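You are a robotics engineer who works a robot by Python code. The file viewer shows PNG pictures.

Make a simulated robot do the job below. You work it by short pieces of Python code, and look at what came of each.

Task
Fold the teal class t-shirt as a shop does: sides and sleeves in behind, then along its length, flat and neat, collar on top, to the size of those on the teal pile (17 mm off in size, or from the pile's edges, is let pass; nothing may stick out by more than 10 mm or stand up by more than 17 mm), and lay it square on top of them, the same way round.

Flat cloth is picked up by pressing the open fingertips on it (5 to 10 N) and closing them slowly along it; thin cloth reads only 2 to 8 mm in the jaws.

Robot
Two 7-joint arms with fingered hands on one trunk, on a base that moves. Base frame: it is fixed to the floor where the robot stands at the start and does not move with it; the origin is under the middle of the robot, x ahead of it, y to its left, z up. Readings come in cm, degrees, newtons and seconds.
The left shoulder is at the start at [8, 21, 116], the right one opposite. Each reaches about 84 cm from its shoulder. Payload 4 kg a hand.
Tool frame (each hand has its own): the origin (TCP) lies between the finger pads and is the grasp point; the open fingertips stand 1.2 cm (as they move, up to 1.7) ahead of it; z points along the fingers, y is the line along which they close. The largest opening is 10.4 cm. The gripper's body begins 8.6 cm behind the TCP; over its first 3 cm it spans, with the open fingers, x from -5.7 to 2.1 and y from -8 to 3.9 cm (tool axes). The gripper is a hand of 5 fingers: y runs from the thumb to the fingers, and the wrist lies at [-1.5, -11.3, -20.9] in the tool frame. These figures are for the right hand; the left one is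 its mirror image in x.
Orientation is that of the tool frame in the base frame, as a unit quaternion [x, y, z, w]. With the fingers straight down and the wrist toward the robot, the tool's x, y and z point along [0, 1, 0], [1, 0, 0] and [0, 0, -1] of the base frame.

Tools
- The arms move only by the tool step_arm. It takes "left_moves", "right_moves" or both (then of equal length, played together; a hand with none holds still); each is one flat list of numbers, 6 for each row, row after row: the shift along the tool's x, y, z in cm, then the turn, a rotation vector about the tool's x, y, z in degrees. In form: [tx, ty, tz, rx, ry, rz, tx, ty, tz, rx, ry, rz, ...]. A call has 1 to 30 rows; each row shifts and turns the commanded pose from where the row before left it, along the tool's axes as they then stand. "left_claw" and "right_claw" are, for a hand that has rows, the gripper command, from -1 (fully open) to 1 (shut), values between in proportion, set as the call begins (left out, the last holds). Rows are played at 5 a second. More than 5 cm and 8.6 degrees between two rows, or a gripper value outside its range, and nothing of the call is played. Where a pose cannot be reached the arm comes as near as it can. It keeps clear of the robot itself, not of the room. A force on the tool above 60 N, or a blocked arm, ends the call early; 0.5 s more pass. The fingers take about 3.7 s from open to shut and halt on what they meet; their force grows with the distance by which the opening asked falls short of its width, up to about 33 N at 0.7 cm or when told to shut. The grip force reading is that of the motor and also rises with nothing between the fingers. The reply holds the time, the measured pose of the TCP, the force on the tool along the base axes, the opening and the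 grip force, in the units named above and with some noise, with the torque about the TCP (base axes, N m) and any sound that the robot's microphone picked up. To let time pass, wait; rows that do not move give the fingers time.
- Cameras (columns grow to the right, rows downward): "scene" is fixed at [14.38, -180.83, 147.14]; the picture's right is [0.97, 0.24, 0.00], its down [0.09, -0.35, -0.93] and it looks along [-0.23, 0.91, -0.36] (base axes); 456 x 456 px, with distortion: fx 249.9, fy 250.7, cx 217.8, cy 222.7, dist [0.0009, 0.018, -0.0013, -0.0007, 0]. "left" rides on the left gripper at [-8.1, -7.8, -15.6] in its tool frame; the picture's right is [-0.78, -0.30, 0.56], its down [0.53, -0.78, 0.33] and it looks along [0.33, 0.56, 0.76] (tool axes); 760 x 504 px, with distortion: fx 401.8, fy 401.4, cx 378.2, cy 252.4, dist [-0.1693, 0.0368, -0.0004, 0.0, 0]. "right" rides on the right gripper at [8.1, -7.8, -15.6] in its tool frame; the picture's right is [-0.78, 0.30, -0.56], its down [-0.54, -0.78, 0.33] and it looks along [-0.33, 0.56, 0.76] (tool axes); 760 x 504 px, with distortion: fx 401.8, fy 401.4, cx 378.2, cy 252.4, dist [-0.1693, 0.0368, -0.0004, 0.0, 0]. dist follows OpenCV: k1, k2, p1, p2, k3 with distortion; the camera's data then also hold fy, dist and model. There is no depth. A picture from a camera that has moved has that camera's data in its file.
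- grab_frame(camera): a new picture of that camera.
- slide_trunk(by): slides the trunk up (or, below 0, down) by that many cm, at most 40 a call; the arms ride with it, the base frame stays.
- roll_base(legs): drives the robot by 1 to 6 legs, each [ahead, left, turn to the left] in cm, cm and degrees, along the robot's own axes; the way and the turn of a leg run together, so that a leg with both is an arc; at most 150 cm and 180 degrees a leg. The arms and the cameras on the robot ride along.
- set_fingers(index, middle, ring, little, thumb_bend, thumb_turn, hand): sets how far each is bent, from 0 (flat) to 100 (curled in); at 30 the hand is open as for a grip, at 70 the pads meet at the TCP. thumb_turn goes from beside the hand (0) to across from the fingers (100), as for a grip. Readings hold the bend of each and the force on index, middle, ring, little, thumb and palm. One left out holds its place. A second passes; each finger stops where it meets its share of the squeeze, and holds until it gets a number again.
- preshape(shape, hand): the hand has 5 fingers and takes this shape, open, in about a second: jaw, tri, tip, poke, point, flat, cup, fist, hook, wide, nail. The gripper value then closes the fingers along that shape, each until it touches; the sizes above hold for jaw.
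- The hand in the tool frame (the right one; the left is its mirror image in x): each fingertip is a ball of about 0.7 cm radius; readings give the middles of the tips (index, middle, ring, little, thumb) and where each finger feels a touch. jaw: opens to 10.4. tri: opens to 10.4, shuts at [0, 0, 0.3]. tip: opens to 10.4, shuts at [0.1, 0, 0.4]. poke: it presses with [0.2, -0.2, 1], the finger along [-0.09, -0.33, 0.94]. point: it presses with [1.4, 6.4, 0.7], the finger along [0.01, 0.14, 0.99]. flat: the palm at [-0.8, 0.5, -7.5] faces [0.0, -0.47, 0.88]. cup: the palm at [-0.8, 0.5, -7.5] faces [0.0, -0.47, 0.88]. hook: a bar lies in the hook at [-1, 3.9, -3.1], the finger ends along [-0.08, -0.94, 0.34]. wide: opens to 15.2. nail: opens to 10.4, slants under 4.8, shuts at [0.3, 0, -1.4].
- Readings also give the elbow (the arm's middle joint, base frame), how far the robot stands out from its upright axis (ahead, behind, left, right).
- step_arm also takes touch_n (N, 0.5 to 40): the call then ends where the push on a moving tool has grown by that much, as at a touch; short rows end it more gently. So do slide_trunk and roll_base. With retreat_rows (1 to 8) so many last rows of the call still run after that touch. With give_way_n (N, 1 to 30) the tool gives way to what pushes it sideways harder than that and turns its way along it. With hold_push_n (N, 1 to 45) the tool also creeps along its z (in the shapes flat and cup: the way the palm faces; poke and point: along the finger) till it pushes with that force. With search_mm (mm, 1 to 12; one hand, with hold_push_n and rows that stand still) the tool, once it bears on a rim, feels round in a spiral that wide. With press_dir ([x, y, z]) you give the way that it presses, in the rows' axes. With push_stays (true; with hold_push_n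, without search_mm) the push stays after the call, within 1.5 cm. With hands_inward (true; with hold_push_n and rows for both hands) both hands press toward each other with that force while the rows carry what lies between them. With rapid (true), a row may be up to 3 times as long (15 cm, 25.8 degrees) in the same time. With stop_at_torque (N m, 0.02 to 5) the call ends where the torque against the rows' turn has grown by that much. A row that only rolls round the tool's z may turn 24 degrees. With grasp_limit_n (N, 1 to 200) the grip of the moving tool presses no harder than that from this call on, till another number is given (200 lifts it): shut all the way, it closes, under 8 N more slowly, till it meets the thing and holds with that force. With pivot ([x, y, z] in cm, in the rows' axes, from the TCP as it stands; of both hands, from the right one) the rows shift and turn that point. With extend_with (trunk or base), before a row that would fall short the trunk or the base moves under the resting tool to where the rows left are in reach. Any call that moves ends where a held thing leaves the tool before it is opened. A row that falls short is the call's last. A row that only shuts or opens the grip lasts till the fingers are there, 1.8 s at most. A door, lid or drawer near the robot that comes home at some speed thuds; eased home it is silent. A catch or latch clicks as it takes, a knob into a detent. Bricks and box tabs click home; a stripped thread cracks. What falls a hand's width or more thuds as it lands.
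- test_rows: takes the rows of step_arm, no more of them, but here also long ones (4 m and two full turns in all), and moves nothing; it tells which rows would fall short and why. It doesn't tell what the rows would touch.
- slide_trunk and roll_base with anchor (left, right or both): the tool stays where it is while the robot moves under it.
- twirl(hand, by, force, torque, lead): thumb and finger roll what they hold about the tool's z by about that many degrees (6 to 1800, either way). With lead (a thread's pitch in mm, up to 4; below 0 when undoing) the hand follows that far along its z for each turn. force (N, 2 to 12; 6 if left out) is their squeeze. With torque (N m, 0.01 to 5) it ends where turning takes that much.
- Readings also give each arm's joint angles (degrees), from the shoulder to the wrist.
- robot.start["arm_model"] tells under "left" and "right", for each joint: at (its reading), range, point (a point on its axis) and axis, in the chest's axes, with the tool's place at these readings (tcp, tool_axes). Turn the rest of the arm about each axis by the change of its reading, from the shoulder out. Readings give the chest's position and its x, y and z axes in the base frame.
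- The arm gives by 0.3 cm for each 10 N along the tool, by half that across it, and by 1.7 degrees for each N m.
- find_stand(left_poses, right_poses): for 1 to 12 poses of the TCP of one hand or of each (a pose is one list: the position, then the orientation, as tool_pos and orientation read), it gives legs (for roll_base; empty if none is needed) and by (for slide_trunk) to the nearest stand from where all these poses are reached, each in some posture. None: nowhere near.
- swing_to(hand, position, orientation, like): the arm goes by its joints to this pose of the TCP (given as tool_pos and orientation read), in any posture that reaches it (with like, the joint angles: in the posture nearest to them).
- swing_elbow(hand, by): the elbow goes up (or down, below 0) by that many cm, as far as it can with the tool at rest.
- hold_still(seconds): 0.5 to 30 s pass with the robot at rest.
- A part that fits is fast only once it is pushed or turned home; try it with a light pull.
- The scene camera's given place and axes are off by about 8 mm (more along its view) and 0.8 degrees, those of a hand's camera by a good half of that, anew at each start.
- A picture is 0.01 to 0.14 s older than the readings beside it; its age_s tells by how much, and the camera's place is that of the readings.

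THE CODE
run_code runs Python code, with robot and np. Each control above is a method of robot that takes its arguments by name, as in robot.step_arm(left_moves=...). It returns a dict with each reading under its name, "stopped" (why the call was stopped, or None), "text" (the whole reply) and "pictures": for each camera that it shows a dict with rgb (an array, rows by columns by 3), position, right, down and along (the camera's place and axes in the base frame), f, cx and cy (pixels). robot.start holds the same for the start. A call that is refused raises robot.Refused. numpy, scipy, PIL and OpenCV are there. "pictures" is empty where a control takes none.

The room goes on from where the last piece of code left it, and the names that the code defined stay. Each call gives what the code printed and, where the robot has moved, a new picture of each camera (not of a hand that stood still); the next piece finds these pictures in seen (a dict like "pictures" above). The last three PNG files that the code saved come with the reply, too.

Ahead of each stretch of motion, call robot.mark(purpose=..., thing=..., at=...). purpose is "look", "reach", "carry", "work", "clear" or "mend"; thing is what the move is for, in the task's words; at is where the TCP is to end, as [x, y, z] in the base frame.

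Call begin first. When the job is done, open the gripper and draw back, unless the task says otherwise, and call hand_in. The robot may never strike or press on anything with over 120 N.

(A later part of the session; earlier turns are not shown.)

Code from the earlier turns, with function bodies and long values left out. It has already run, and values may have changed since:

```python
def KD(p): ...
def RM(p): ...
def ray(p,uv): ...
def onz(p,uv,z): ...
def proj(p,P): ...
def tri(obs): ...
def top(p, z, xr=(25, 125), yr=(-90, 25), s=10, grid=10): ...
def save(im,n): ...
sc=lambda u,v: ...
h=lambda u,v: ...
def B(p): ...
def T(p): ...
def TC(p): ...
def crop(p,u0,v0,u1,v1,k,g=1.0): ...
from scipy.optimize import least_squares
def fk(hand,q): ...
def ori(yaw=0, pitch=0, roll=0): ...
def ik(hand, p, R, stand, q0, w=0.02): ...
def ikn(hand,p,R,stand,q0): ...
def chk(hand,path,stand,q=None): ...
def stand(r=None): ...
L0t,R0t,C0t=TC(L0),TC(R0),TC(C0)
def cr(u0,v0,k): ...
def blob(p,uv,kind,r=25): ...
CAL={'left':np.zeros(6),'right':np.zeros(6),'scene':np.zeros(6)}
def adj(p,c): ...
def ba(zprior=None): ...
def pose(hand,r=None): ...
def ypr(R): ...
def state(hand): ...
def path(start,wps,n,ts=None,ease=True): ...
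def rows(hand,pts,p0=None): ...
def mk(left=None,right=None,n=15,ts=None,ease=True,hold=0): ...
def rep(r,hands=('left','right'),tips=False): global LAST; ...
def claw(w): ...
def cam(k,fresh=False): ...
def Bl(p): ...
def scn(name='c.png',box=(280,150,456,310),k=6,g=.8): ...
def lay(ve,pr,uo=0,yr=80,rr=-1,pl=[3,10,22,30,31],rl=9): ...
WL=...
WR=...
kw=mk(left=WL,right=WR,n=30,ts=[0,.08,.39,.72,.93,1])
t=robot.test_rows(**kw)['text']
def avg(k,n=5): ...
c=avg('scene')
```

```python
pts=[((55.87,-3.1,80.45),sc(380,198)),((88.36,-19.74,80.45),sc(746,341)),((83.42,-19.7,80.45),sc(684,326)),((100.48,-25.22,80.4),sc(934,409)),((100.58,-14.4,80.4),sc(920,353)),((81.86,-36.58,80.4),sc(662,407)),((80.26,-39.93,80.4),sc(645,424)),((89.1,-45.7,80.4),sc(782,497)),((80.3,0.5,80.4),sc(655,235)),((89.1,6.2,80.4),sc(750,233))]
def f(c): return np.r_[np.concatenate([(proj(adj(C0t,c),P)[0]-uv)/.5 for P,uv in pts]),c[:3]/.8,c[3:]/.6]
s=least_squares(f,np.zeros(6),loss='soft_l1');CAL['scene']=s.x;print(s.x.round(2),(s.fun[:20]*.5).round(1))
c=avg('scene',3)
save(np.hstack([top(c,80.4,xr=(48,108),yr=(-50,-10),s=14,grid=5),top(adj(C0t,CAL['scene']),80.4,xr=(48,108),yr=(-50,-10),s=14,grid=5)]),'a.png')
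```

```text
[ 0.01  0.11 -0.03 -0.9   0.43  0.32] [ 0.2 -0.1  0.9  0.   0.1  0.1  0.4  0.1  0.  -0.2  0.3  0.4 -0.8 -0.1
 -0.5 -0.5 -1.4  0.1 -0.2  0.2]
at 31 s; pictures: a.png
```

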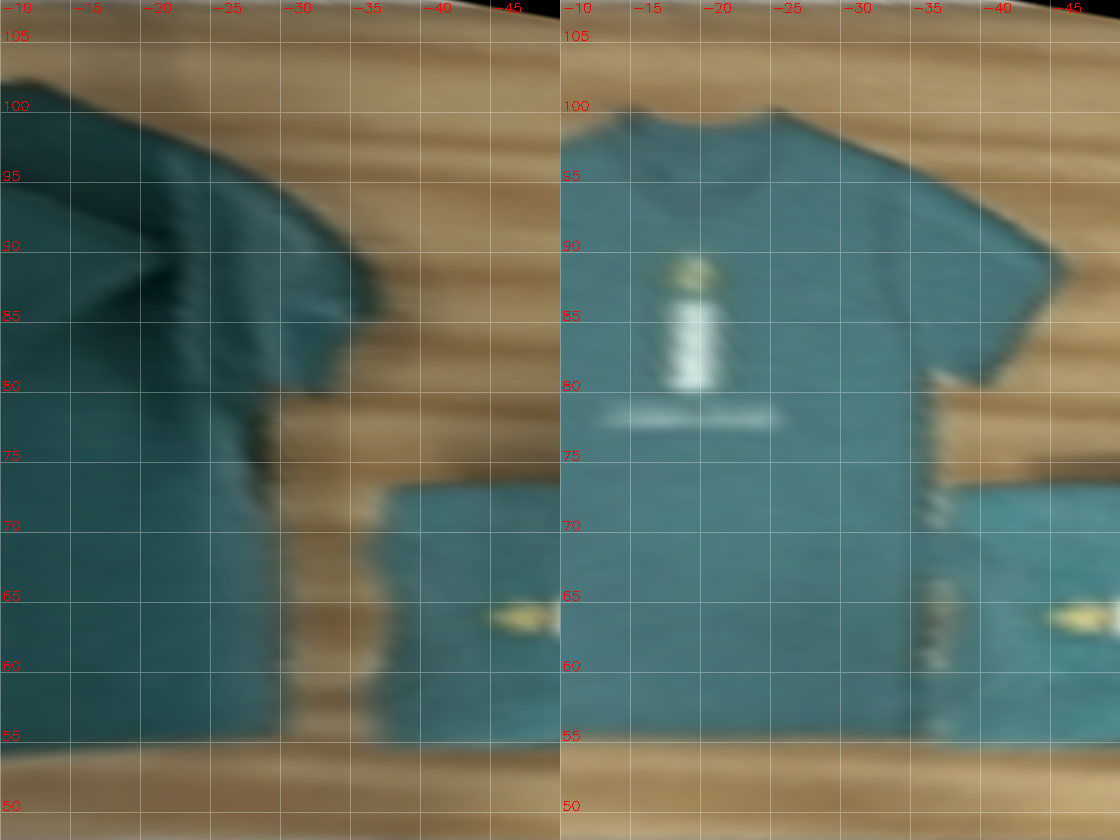

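```python
kw=mk(left=[(95.4,-15,91.8,-85,22,9),(95.4,-7,84.2,-85,30,9),(95.4,-4,82.3,-85,31,9)],right=[(57.5,-15.7,91.8,84,-9,3),(57.5,-8,84.0,84,-24,3),(57.5,-5,82.0,84,-28,3)],n=16,ts=[0,.38,.85,1])
t=robot.test_rows(**kw)['text'];print(t.split('\n')[0])
if t.startswith('every'):
    r=robot.step_arm(**kw); rep(r,tips=True); scn(box=(280,170,456,310),k=6)
```

```text
left max step 2.02 1.54
right max step 1.9 2.84
every row is in reach
t 34.3 stopped None | stand [ 33.1 -22.1 -25.1 116. ]
left [ 95.32  -3.93  82.31 -84.58  30.68   8.73] F [-1.6 -0.7  0.6] w 0.0 g 32.7 ff [0.0, 0.0, 0.0, 0.0, 0.1, 0.0] q [76.9, 50.4, -59.1, 50.8, 110.2, -85.0, -102.2] elb [62. 12. 96.]
   tips tool [[-0.67, 0.41, 0.55], [0.83, 0.38, 0.5], [2.7, 0.0, 0.11], [4.3, 0.19, -1.15], [-0.07, -1.03, 0.32]] 
   tips table [[94.81, -4.67, 81.96], [96.26, -4.36, 82.19], [97.98, -3.53, 82.57], [99.31, -2.8, 83.95], [95.23, -3.22, 81.5]]
right [ 57.63  -4.97  82.02  83.78 -27.91   2.8 ] F [-0.3 -2.3 -1. ] w 0.0 g 32.6 ff [0.1, 0.1, 0.1, 0.0, 0.0, 0.0] q [-46.7, 76.4, -90.7, 62.6, 80.2, -73.9, 2.1] elb [ 59. -36. 109.]
   tips tool [[0.64, 0.2, 0.37], [-0.64, 0.44, 0.43], [-2.79, -0.02, 0.1], [-4.3, 0.25, -1.1], [0.01, -1.09, 0.33]] 
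   tips table [[56.98, -4.88, 81.63], [58.26, -4.86, 81.41], [60.38, -5.4, 81.82], [62.02, -4.81, 82.69], [57.48, -6.07, 82.24]]
    ["left joints allow a turn about the tool's z of: [20.0, -140.0]", "right joints allow a turn about the tool's z of: [0.0, -60.0]"]
at 34 s; pictures: scene, right, left, c.png
```

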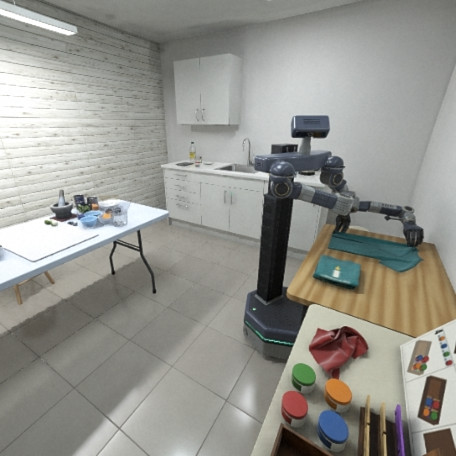

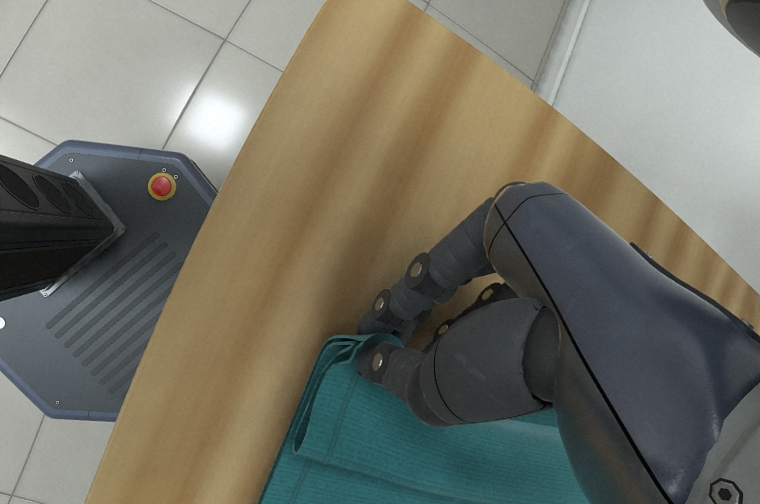

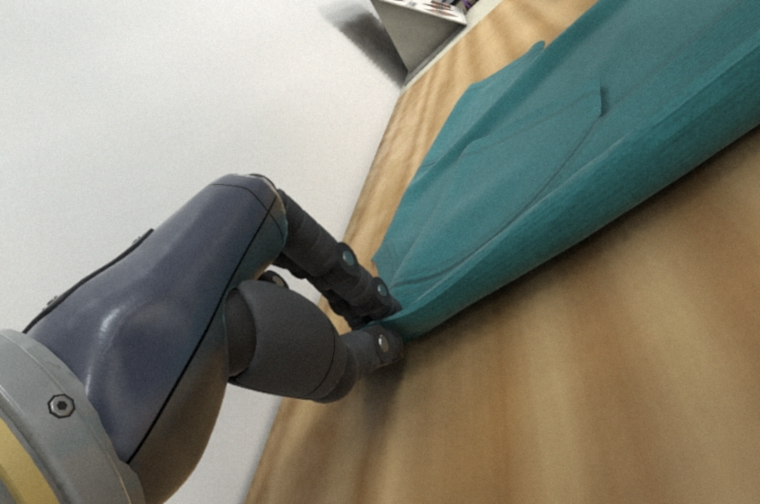

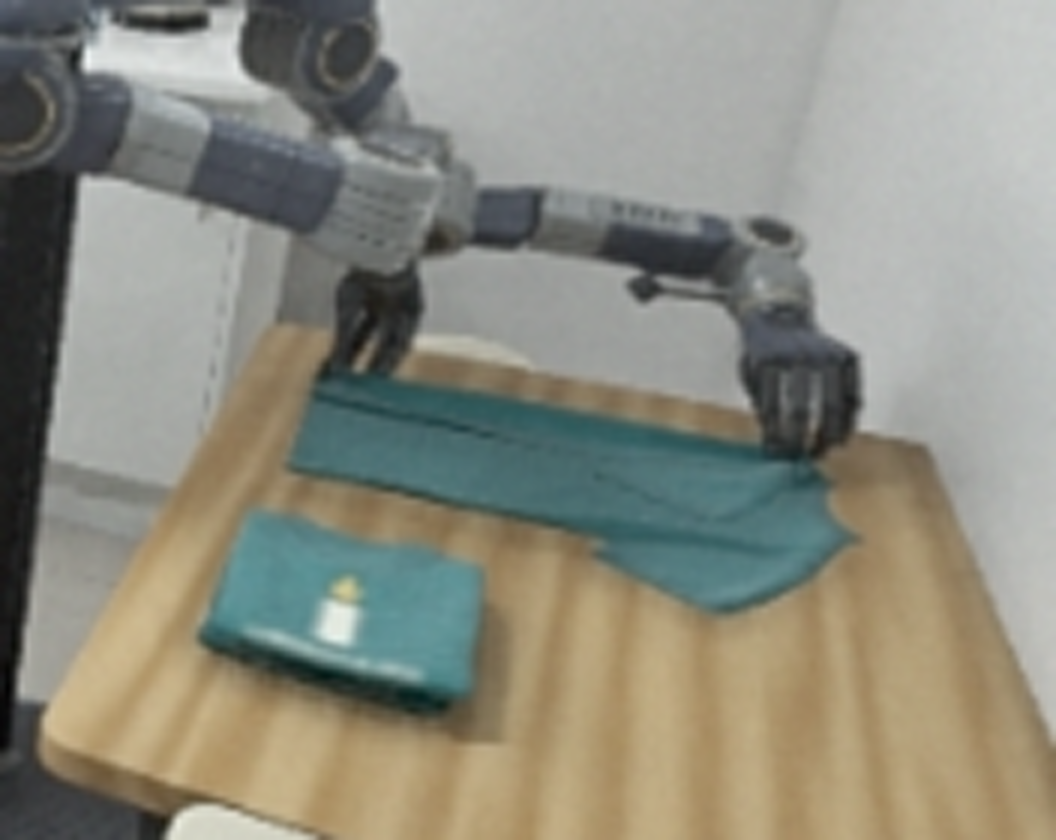

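```python
robot.mark(purpose="clear",thing="teal class t-shirt",at=Bl((57.6,-6,88)))
kw=mk(left=[(95.35,-3.6,83.0,-85,31,9),(95.3,-2.5,85.5,-85,25,9),(94.5,-4,90,-85,12,9)],right=[(57.7,-4.9,82.6,84,-27,3),(57.8,-4.6,85,84,-15,3),(57.8,-7,89,84,-3,3)],n=14,ts=[0,.5,.75,1],ease=False)
t=robot.test_rows(**kw)['text'];print(t)
if t.startswith('every'):
    r=robot.step_arm(**kw,left_claw=claw(3.8),right_claw=claw(3.8)); rep(r,tips=True); scn(box=(280,170,456,310),k=6)
```

```text
left max step 1.69 4.5
right max step 1.67 4.39
every row is in reach
left fingertips at the last pose, as now bent (base frame): [[88.1, -32.8, 89.5], [89.5, -33.0, 89.7], [91.4, -32.9, 90.3], [92.8, -33.1, 91.9], [89.0, -31.5, 89.5]]
right fingertips at the last pose, as now bent (base frame): [[52.4, -23.8, 88.6], [53.6, -24.1, 88.5], [55.5, -25.3, 88.7], [57.0, -25.7, 89.9], [52.4, -25.2, 88.7]]
t 37.5 stopped None | stand [ 33.1 -22.1 -25.1 116. ]
left [ 94.45  -4.06  90.04 -85.17  11.96   9.12] F [0.5 1.  0.3] w 3.56 g 0.0 ff [0.0, 0.0, 0.0, 0.0, 0.0, 0.1] q [80.4, 61.1, -64.4, 72.2, 99.9, -82.8, -79.0] elb [ 62.  16. 101.]
   tips tool [[-0.52, 2.65, 0.32], [1.07, 2.57, 0.39], [2.74, 2.69, -0.02], [4.19, 2.81, -1.24], [0.03, -2.68, 0.26]] 
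   tips table [[94.21, -6.77, 90.2], [95.78, -6.52, 90.36], [97.36, -6.36, 91.04], [98.57, -6.08, 92.47], [94.3, -1.5, 89.24]]
right [57.75 -7.07 89.01 83.89 -3.2   2.96] F [-1.3 -0.9 -0.6] w 3.82 g 0.0 ff [0.1, 0.0, 0.0, 0.0, 0.0, 0.0] q [-23.0, 74.8, -86.6, 91.5, 74.7, -59.7, 5.6] elb [ 60. -47. 108.]
   tips tool [[0.57, 2.61, 0.43], [-1.1, 2.67, 0.41], [-2.66, 2.62, 0.09], [-4.19, 2.91, -1.18], [-0.03, -2.63, 0.23]] 
   tips table [[57.44, -4.44, 88.47], [59.1, -4.56, 88.4], [60.66, -4.76, 88.64], [62.29, -4.58, 89.81], [57.49, -9.69, 88.93]]
    ["left joints allow a turn about the tool's z of: [110.0, -220.0]", "right joints allow a turn about the tool's z of: [30.0, -120.0]"]
at 37 s; pictures: scene, right, left, c.png
```

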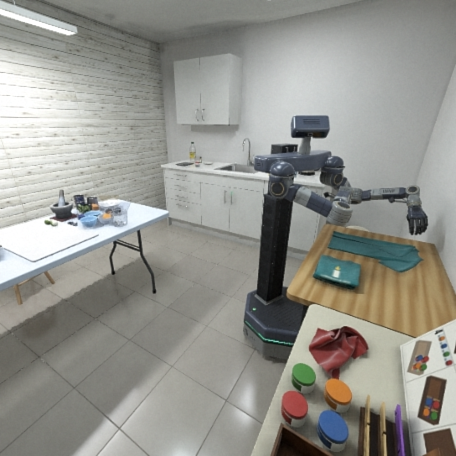

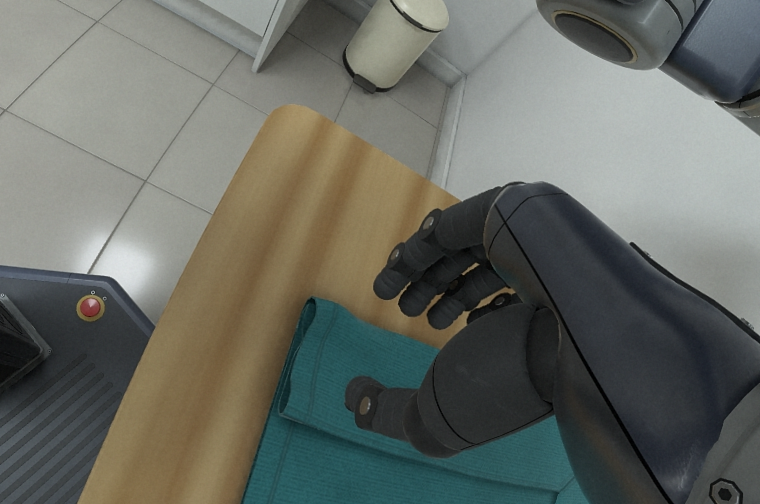

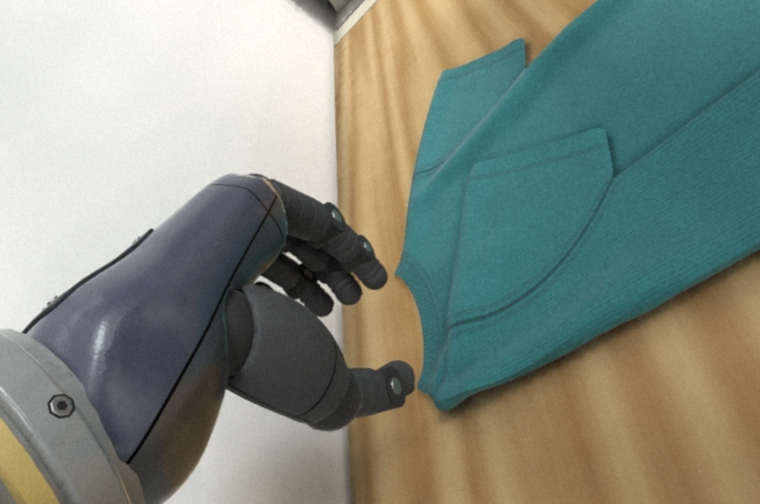

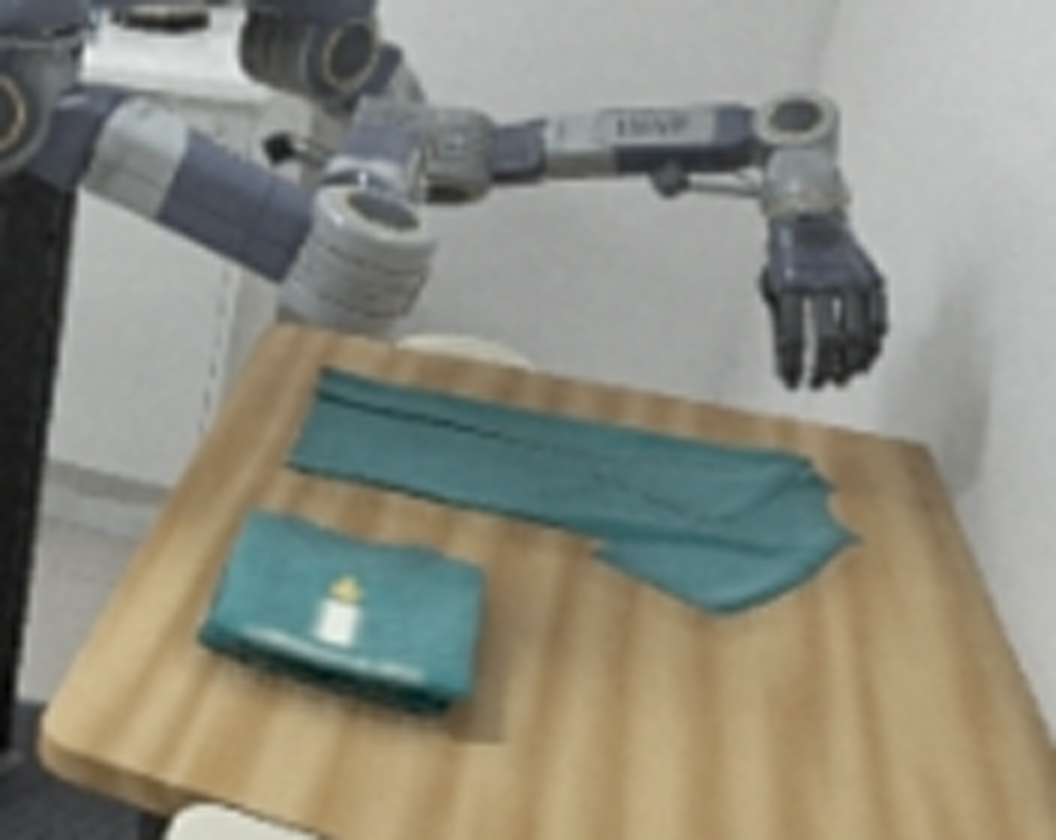

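```python
L5,R5=cam('left'),cam('right');C5=avg('scene',3)
save(top(L5,80.6,xr=(60,104),yr=(-42,2),s=22,grid=2),'a.png')
save(top(R5,80.6,xr=(52,84),yr=(-26,2),s=26,grid=2),'b.png')
save(crop(L5,380,0,700,430,3,.75),'c.png')
```

```text
at 37 s; pictures: a.png, b.png, c.png
```

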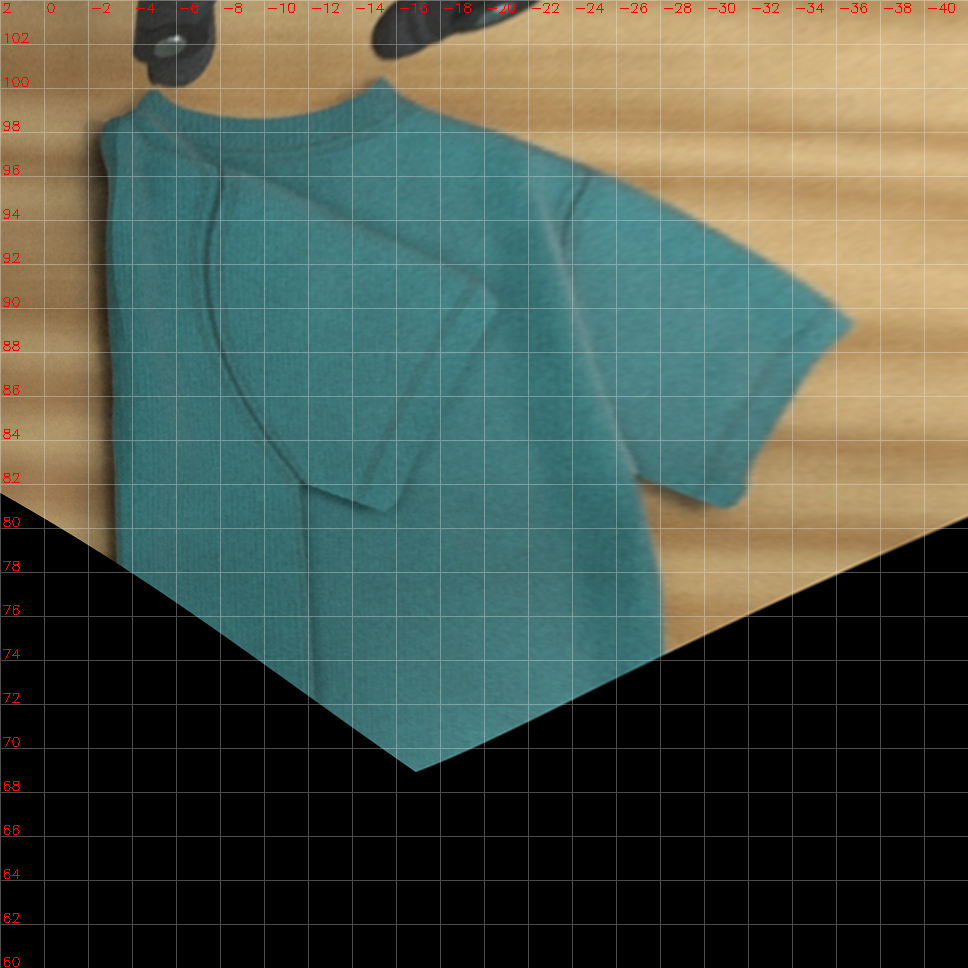

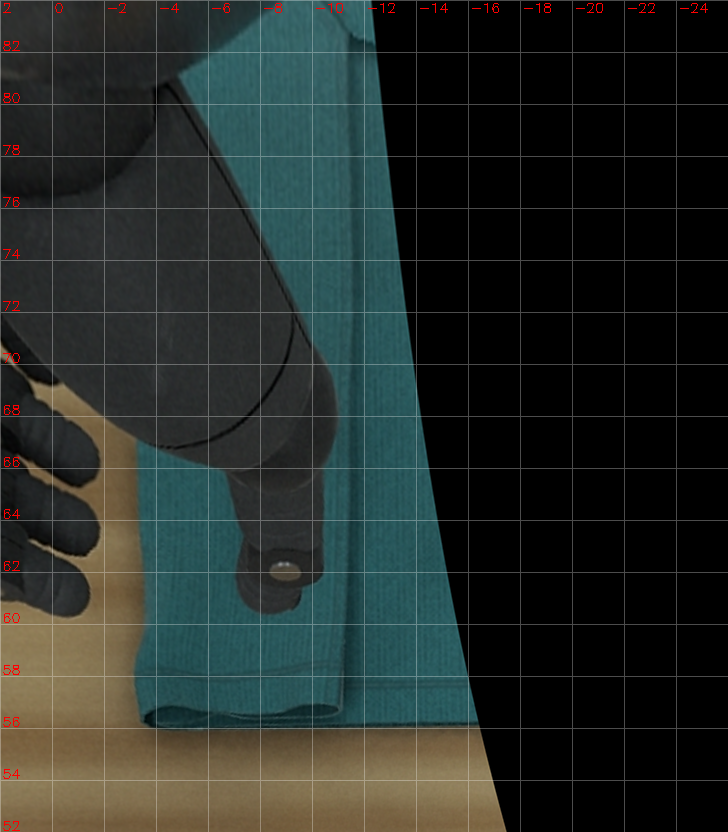

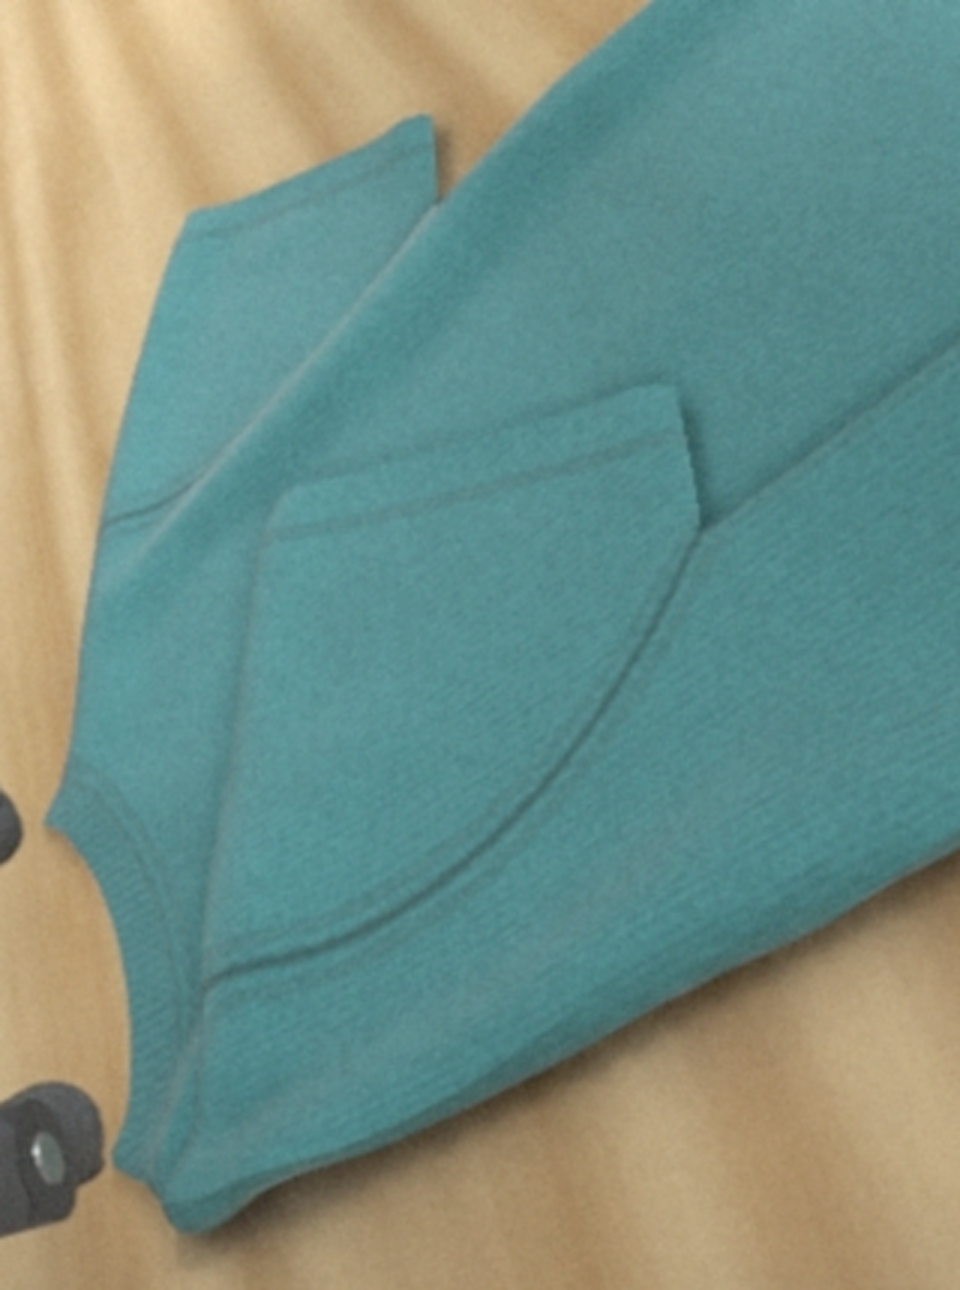

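```python
robot.mark(purpose="reach",thing="teal class t-shirt",at=Bl((88.8,-33,81.4)))
kw=mk(left=[(91.5,-19,91,-88,5,5),(88.8,-32.5,87,-92,2,3)],right=[(57.9,-16,89.5,84,0,1),(58,-25.5,87,84,1,-1)],n=14,ts=[0,.52,1])
t=robot.test_rows(**kw)['text'];print(t.split('\n')[0])
if t.startswith('every'):
    r=robot.step_arm(**kw,left_claw=claw(3.4),right_claw=claw(3.4)); rep(r,tips=True)
    L6,R6=cam('left',1),cam('right',1)
    save(top(L6,80.45,xr=(74,100),yr=(-42,-16),s=32,grid=2),'a.png')
    save(top(R6,80.45,xr=(52,76),yr=(-34,2),s=30,grid=2),'b.png')
```

```text
left max step 2.72 1.63
right max step 1.89 0.71
every row is in reach
t 40.6 stopped None | stand [ 33.1 -22.1 -25.1 116. ]
left [ 88.85 -32.53  87.07 -91.82   2.42   2.86] F [-0.3  0.5  0.3] w 3.24 g 0.1 ff [0.0, 0.0, 0.0, 0.0, 0.0, 0.1] q [45.4, 64.0, -75.3, 79.9, 84.3, -65.9, -42.0] elb [ 74.   5. 102.]
   tips tool [[-0.62, 2.37, 0.36], [1.09, 2.46, 0.34], [2.8, 2.5, -0.09], [4.14, 2.7, -1.23], [-0.02, -2.49, 0.3]] 
   tips table [[88.18, -34.89, 86.78], [89.88, -35.03, 86.89], [91.57, -35.1, 87.4], [92.84, -35.29, 88.62], [88.93, -30.05, 86.66]]
right [ 57.99 -25.47  86.96  83.96   1.44  -0.75] F [0.1 1.  0. ] w 3.53 g 0.1 ff [0.1, 0.1, 0.0, 0.0, 0.0, 0.0] q [21.1, 69.6, -97.5, 115.6, 77.8, -55.0, -16.8] elb [ 49. -66. 106.]
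   tips tool [[0.53, 2.46, 0.32], [-1.12, 2.47, 0.42], [-2.64, 2.49, 0.01], [-4.28, 2.61, -1.17], [-0.01, -2.48, 0.31]] 
   tips table [[57.72, -22.96, 86.7], [59.37, -23.12, 86.62], [60.87, -23.27, 87.05], [62.5, -23.35, 88.25], [57.74, -27.93, 86.59]]
    ["left joints allow a turn about the tool's z of: [130.0, -130.0]", "right joints allow a turn about the tool's z of: [90.0, -180.0]"]
at 41 s; pictures: scene, right, left, a.png, b.png
```

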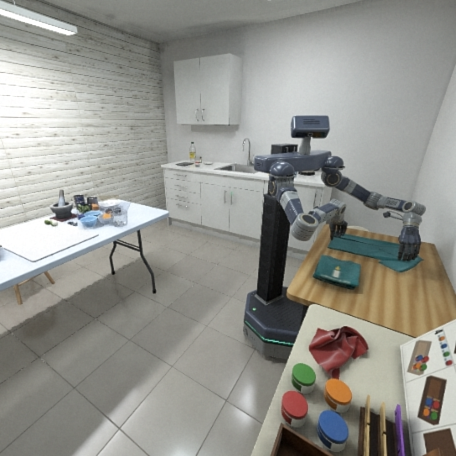

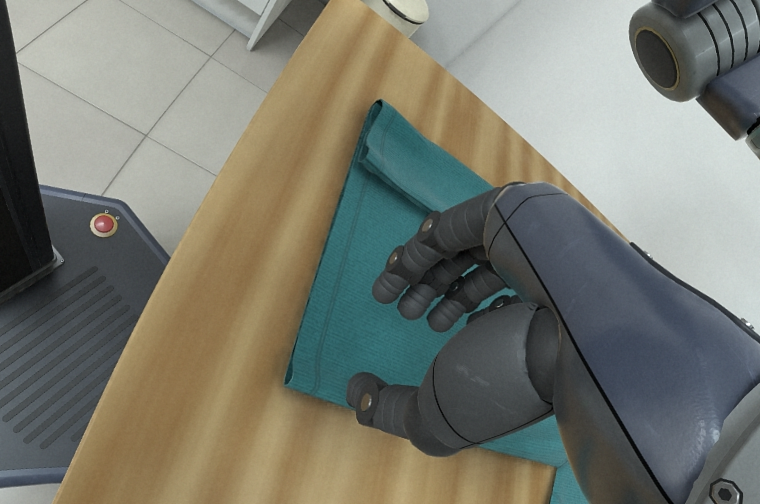

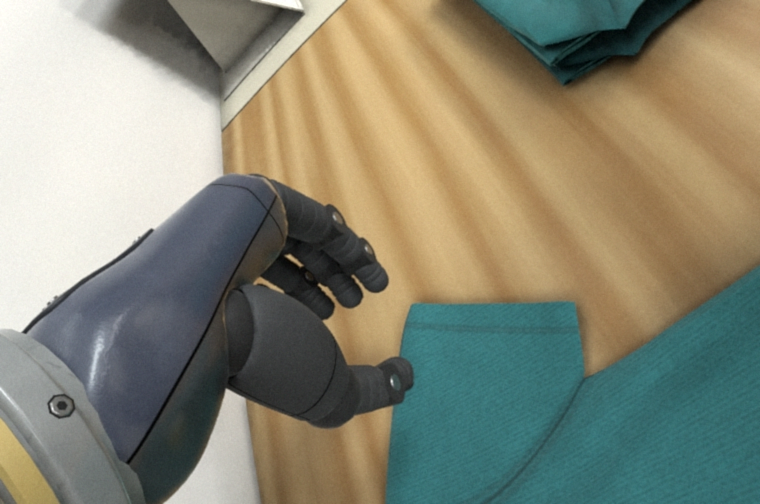

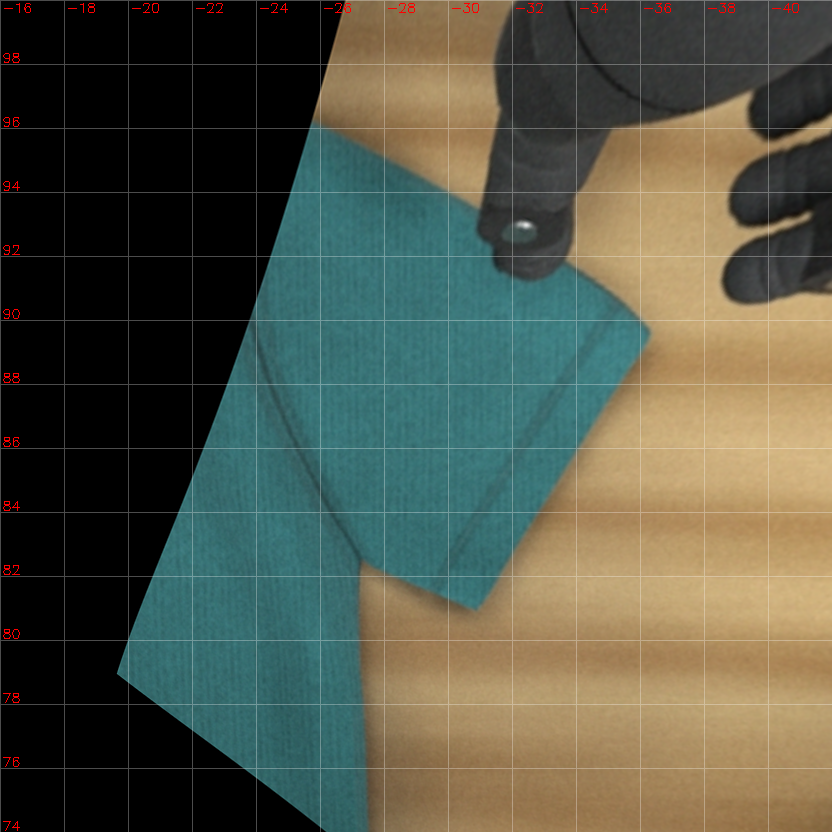

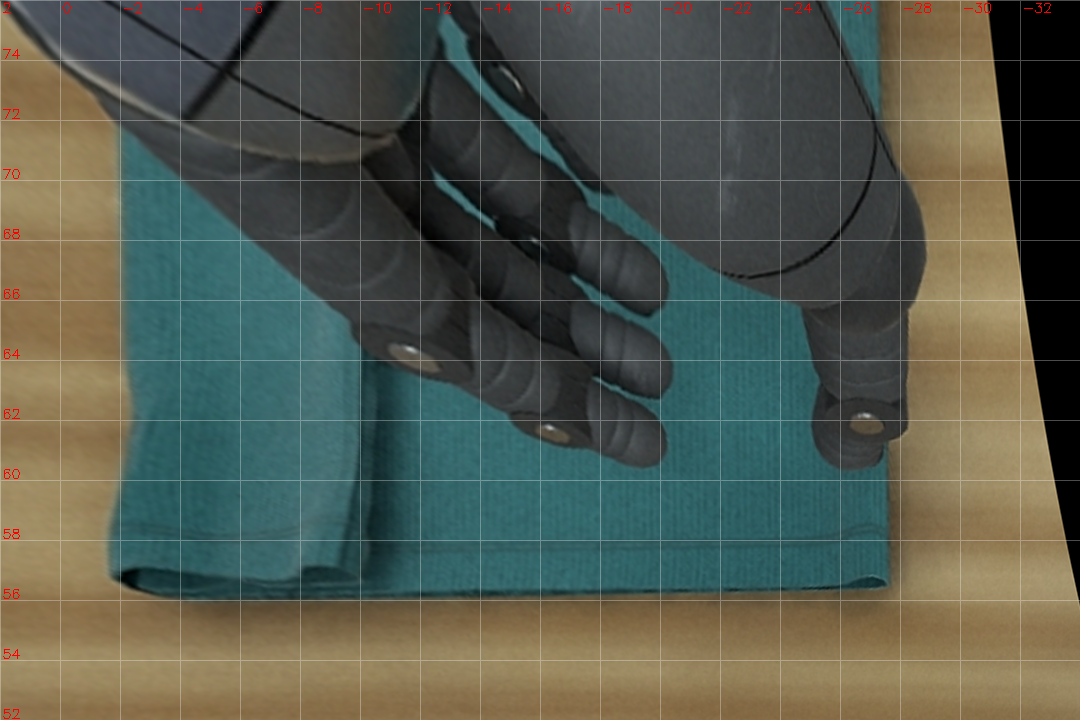

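```python
save(crop(R5,260,280,380,440,7,.7),'a.png');save(crop(R6,335,85,475,215,8,.7),'b.png')
print(R5['position'],R6['position'])
```

```text
[ 49.58290054 -12.47086057 104.95604943] [ 48.66615895 -31.99473721 101.83032364]
at 41 s; pictures: a.png, b.png
```

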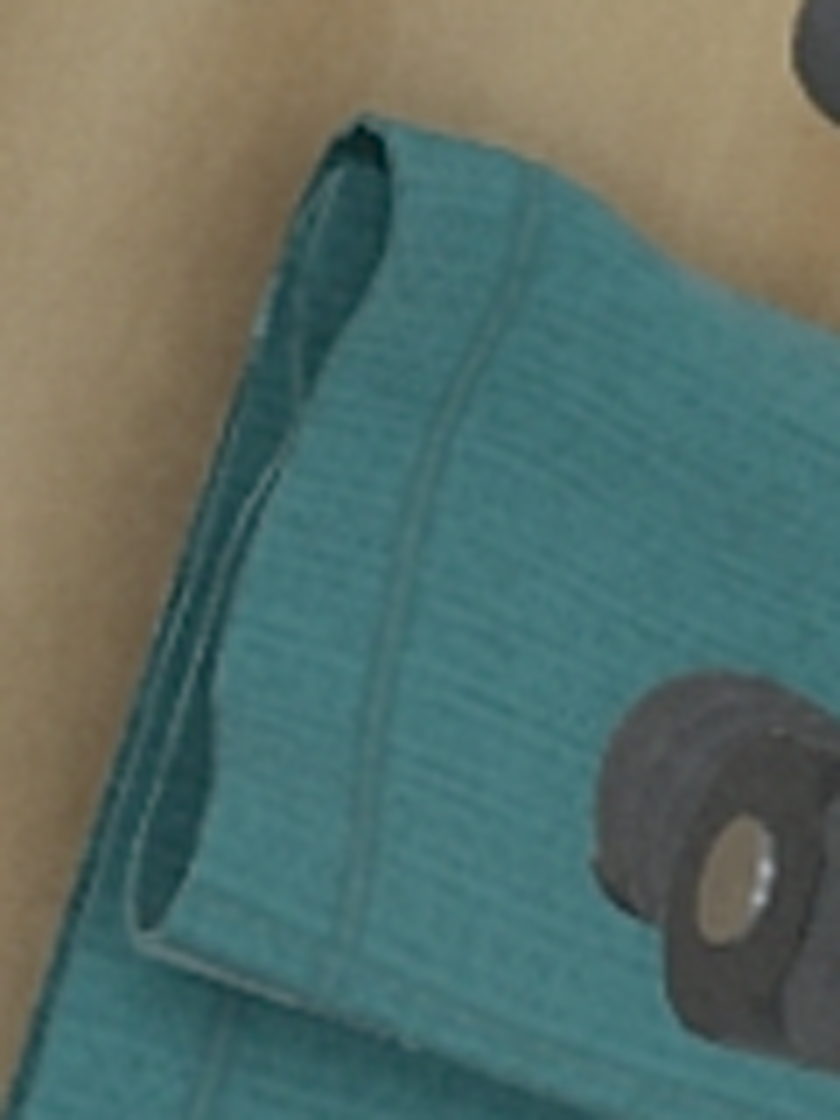

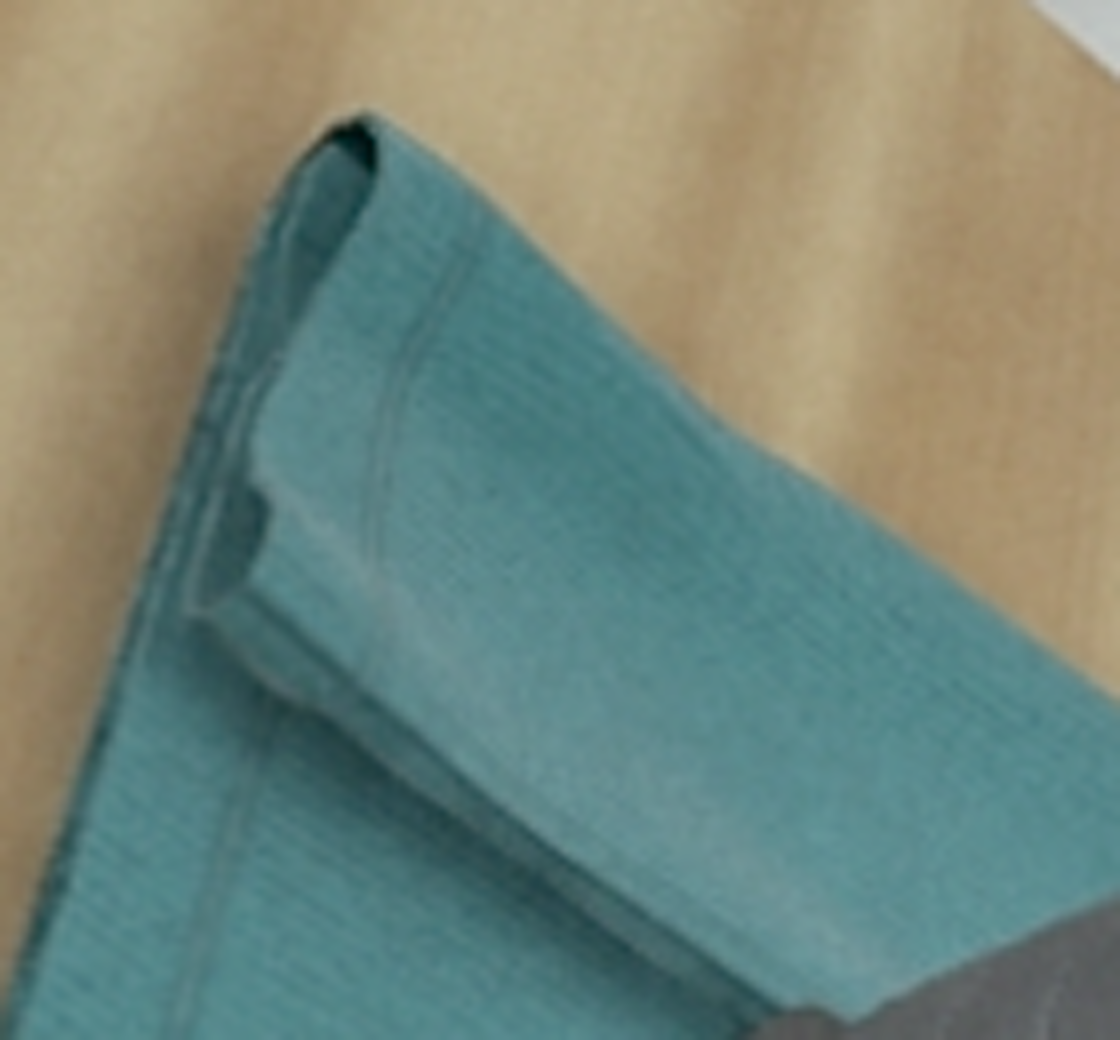

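```python
def press_pinch(hands=('left','right'),n=7,rowsn=6,closen=10):
    r=robot.step_arm(**{hn+'_moves':[0]*6*rowsn for hn in hands},hold_push_n=n); rep(r,hands,tips=True)
    r=robot.step_arm(**{hn+'_moves':[0]*6*closen for hn in hands},**{hn+'_claw':1 for hn in hands},hold_push_n=n); rep(r,hands,tips=True)
kw=mk(left=[(88.9,-32.8,82.0,-96,1,2)],right=[(58.3,-25.4,82.0,85,0,-2)],n=6)
r=robot.step_arm(**kw); rep(r)
robot.mark(purpose="work",thing="teal class t-shirt",at=Bl((88.9,-32.8,81.3)))
press_pinch(rowsn=5)
L7,R7=cam('left',1),cam('right',1)
save(crop(R7,280,250,460,450,5,.7),'a.png');save(crop(L7,320,200,560,420,4,.7),'b.png')
save(top(R7,80.45,xr=(52,76),yr=(-34,2),s=30,grid=2),'c.png')
```

```text
left max step 1.06 0.94
right max step 1.04 0.45
t 42.2 stopped None | stand [ 33.1 -22.1 -25.1 115.9]
left [ 88.82 -32.75  81.99 -96.21   0.99   1.97] F [-0.6  0.8  1.2] w 3.24 g 0.1 ff [0.0, 0.0, 0.0, 0.0, 0.0, 0.0] q [42.8, 60.6, -77.6, 72.8, 85.6, -64.5, -51.3] elb [ 73.   3. 101.]
right [ 58.35 -25.48  81.97  85.11  -0.38  -2.18] F [-0.  -0.2  0.5] w 3.53 g 0.1 ff [0.1, 0.1, 0.1, 0.0, 0.0, 0.0] q [20.6, 64.9, -104.0, 111.3, 71.1, -51.6, -19.9] elb [ 49. -65. 104.]
    ["left joints allow a turn about the tool's z of: [110.0, -220.0]", "right joints allow a turn about the tool's z of: [110.0, -180.0]"]
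t 43.7 stopped None | stand [ 33.1 -22.1 -25.1 116. ]
left [ 88.88 -32.78  81.29 -96.07   0.95   2.19] F [-0.8  0.7  6.8] w 3.49 g 0.1 ff [0.1, 0.0, 0.1, 0.0, 0.1, 0.1] q [42.5, 59.9, -77.7, 71.9, 85.1, -63.8, -52.2] elb [ 73.   3. 100.]
   tips tool [[-0.62, 2.37, 0.36], [1.09, 2.46, 0.34], [2.8, 2.5, -0.09], [4.14, 2.7, -1.23], [-0.02, -2.49, 0.3]] 
   tips table [[88.03, -35.08, 80.95], [89.72, -35.35, 81.03], [91.4, -35.56, 81.53], [92.67, -35.87, 82.72], [89.14, -30.31, 80.95]]
right [ 58.33 -25.32  81.29  84.98   0.09  -2.2 ] F [ 0.1 -0.4  7.9] w 3.35 g 0.1 ff [0.0, 0.0, 0.1, 0.1, 0.0, 0.1] q [20.9, 63.8, -105.0, 110.5, 70.5, -50.4, -20.9] elb [ 49. -65. 103.]
   tips tool [[0.59, 2.27, 0.37], [-1.06, 2.32, 0.35], [-2.64, 2.49, 0.01], [-4.28, 2.61, -1.17], [-0.01, -2.48, 0.31]] 
   tips table [[57.95, -23.01, 80.9], [59.6, -23.1, 80.98], [61.17, -23.07, 81.39], [62.77, -23.09, 82.63], [58.13, -27.79, 80.98]]
    ["left joints allow a turn about the tool's z of: [110.0, -150.0]", "right joints allow a turn about the tool's z of: [110.0, -180.0]"]
t 47.4 stopped None | stand [ 33.  -22.1 -25.1 115.9]
left [ 88.89 -32.82  81.3  -96.07   0.95   2.19] F [-1.3  1.9  7.3] w 0.0 g 32.9 ff [0.1, 0.0, 0.0, 0.0, 0.1, 0.0] q [42.3, 59.8, -77.5, 71.7, 85.1, -63.9, -52.3] elb [ 73.   3. 100.]
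   tips tool [[-0.71, 0.28, 0.33], [0.91, 0.18, 0.38], [2.79, -0.06, 0.01], [4.24, 0.25, -1.2], [0.12, -0.95, 0.25]] 
   tips table [[88.17, -33.03, 80.95], [89.79, -33.1, 80.96], [91.67, -33.05, 81.4], [93.04, -33.49, 82.66], [89.12, -31.89, 81.04]]
right [ 58.35 -25.42  81.35  84.98  -0.27  -2.16] F [-1.2 -1.5  7.5] w 0.0 g 33.2 ff [0.0, 0.0, 0.1, 0.0, 0.0, 0.1] q [20.7, 64.0, -104.7, 110.5, 70.6, -50.9, -20.8] elb [ 49. -65. 103.]
   tips tool [[0.64, 0.47, 0.42], [-1.19, 0.1, 0.45], [-2.73, 0.02, -0.01], [-4.31, 0.06, -1.17], [-0.02, -0.85, 0.36]] 
   tips table [[57.77, -24.9, 80.9], [59.56, -25.43, 80.94], [61.07, -25.64, 81.46], [62.6, -25.72, 82.68], [58.31, -26.27, 81.0]]
    ["left joints allow a turn about the tool's z of: [110.0, -220.0]", "right joints allow a turn about the tool's z of: [110.0, -180.0]"]
at 47 s; pictures: scene, right, left, a.png, b.png, c.png
```

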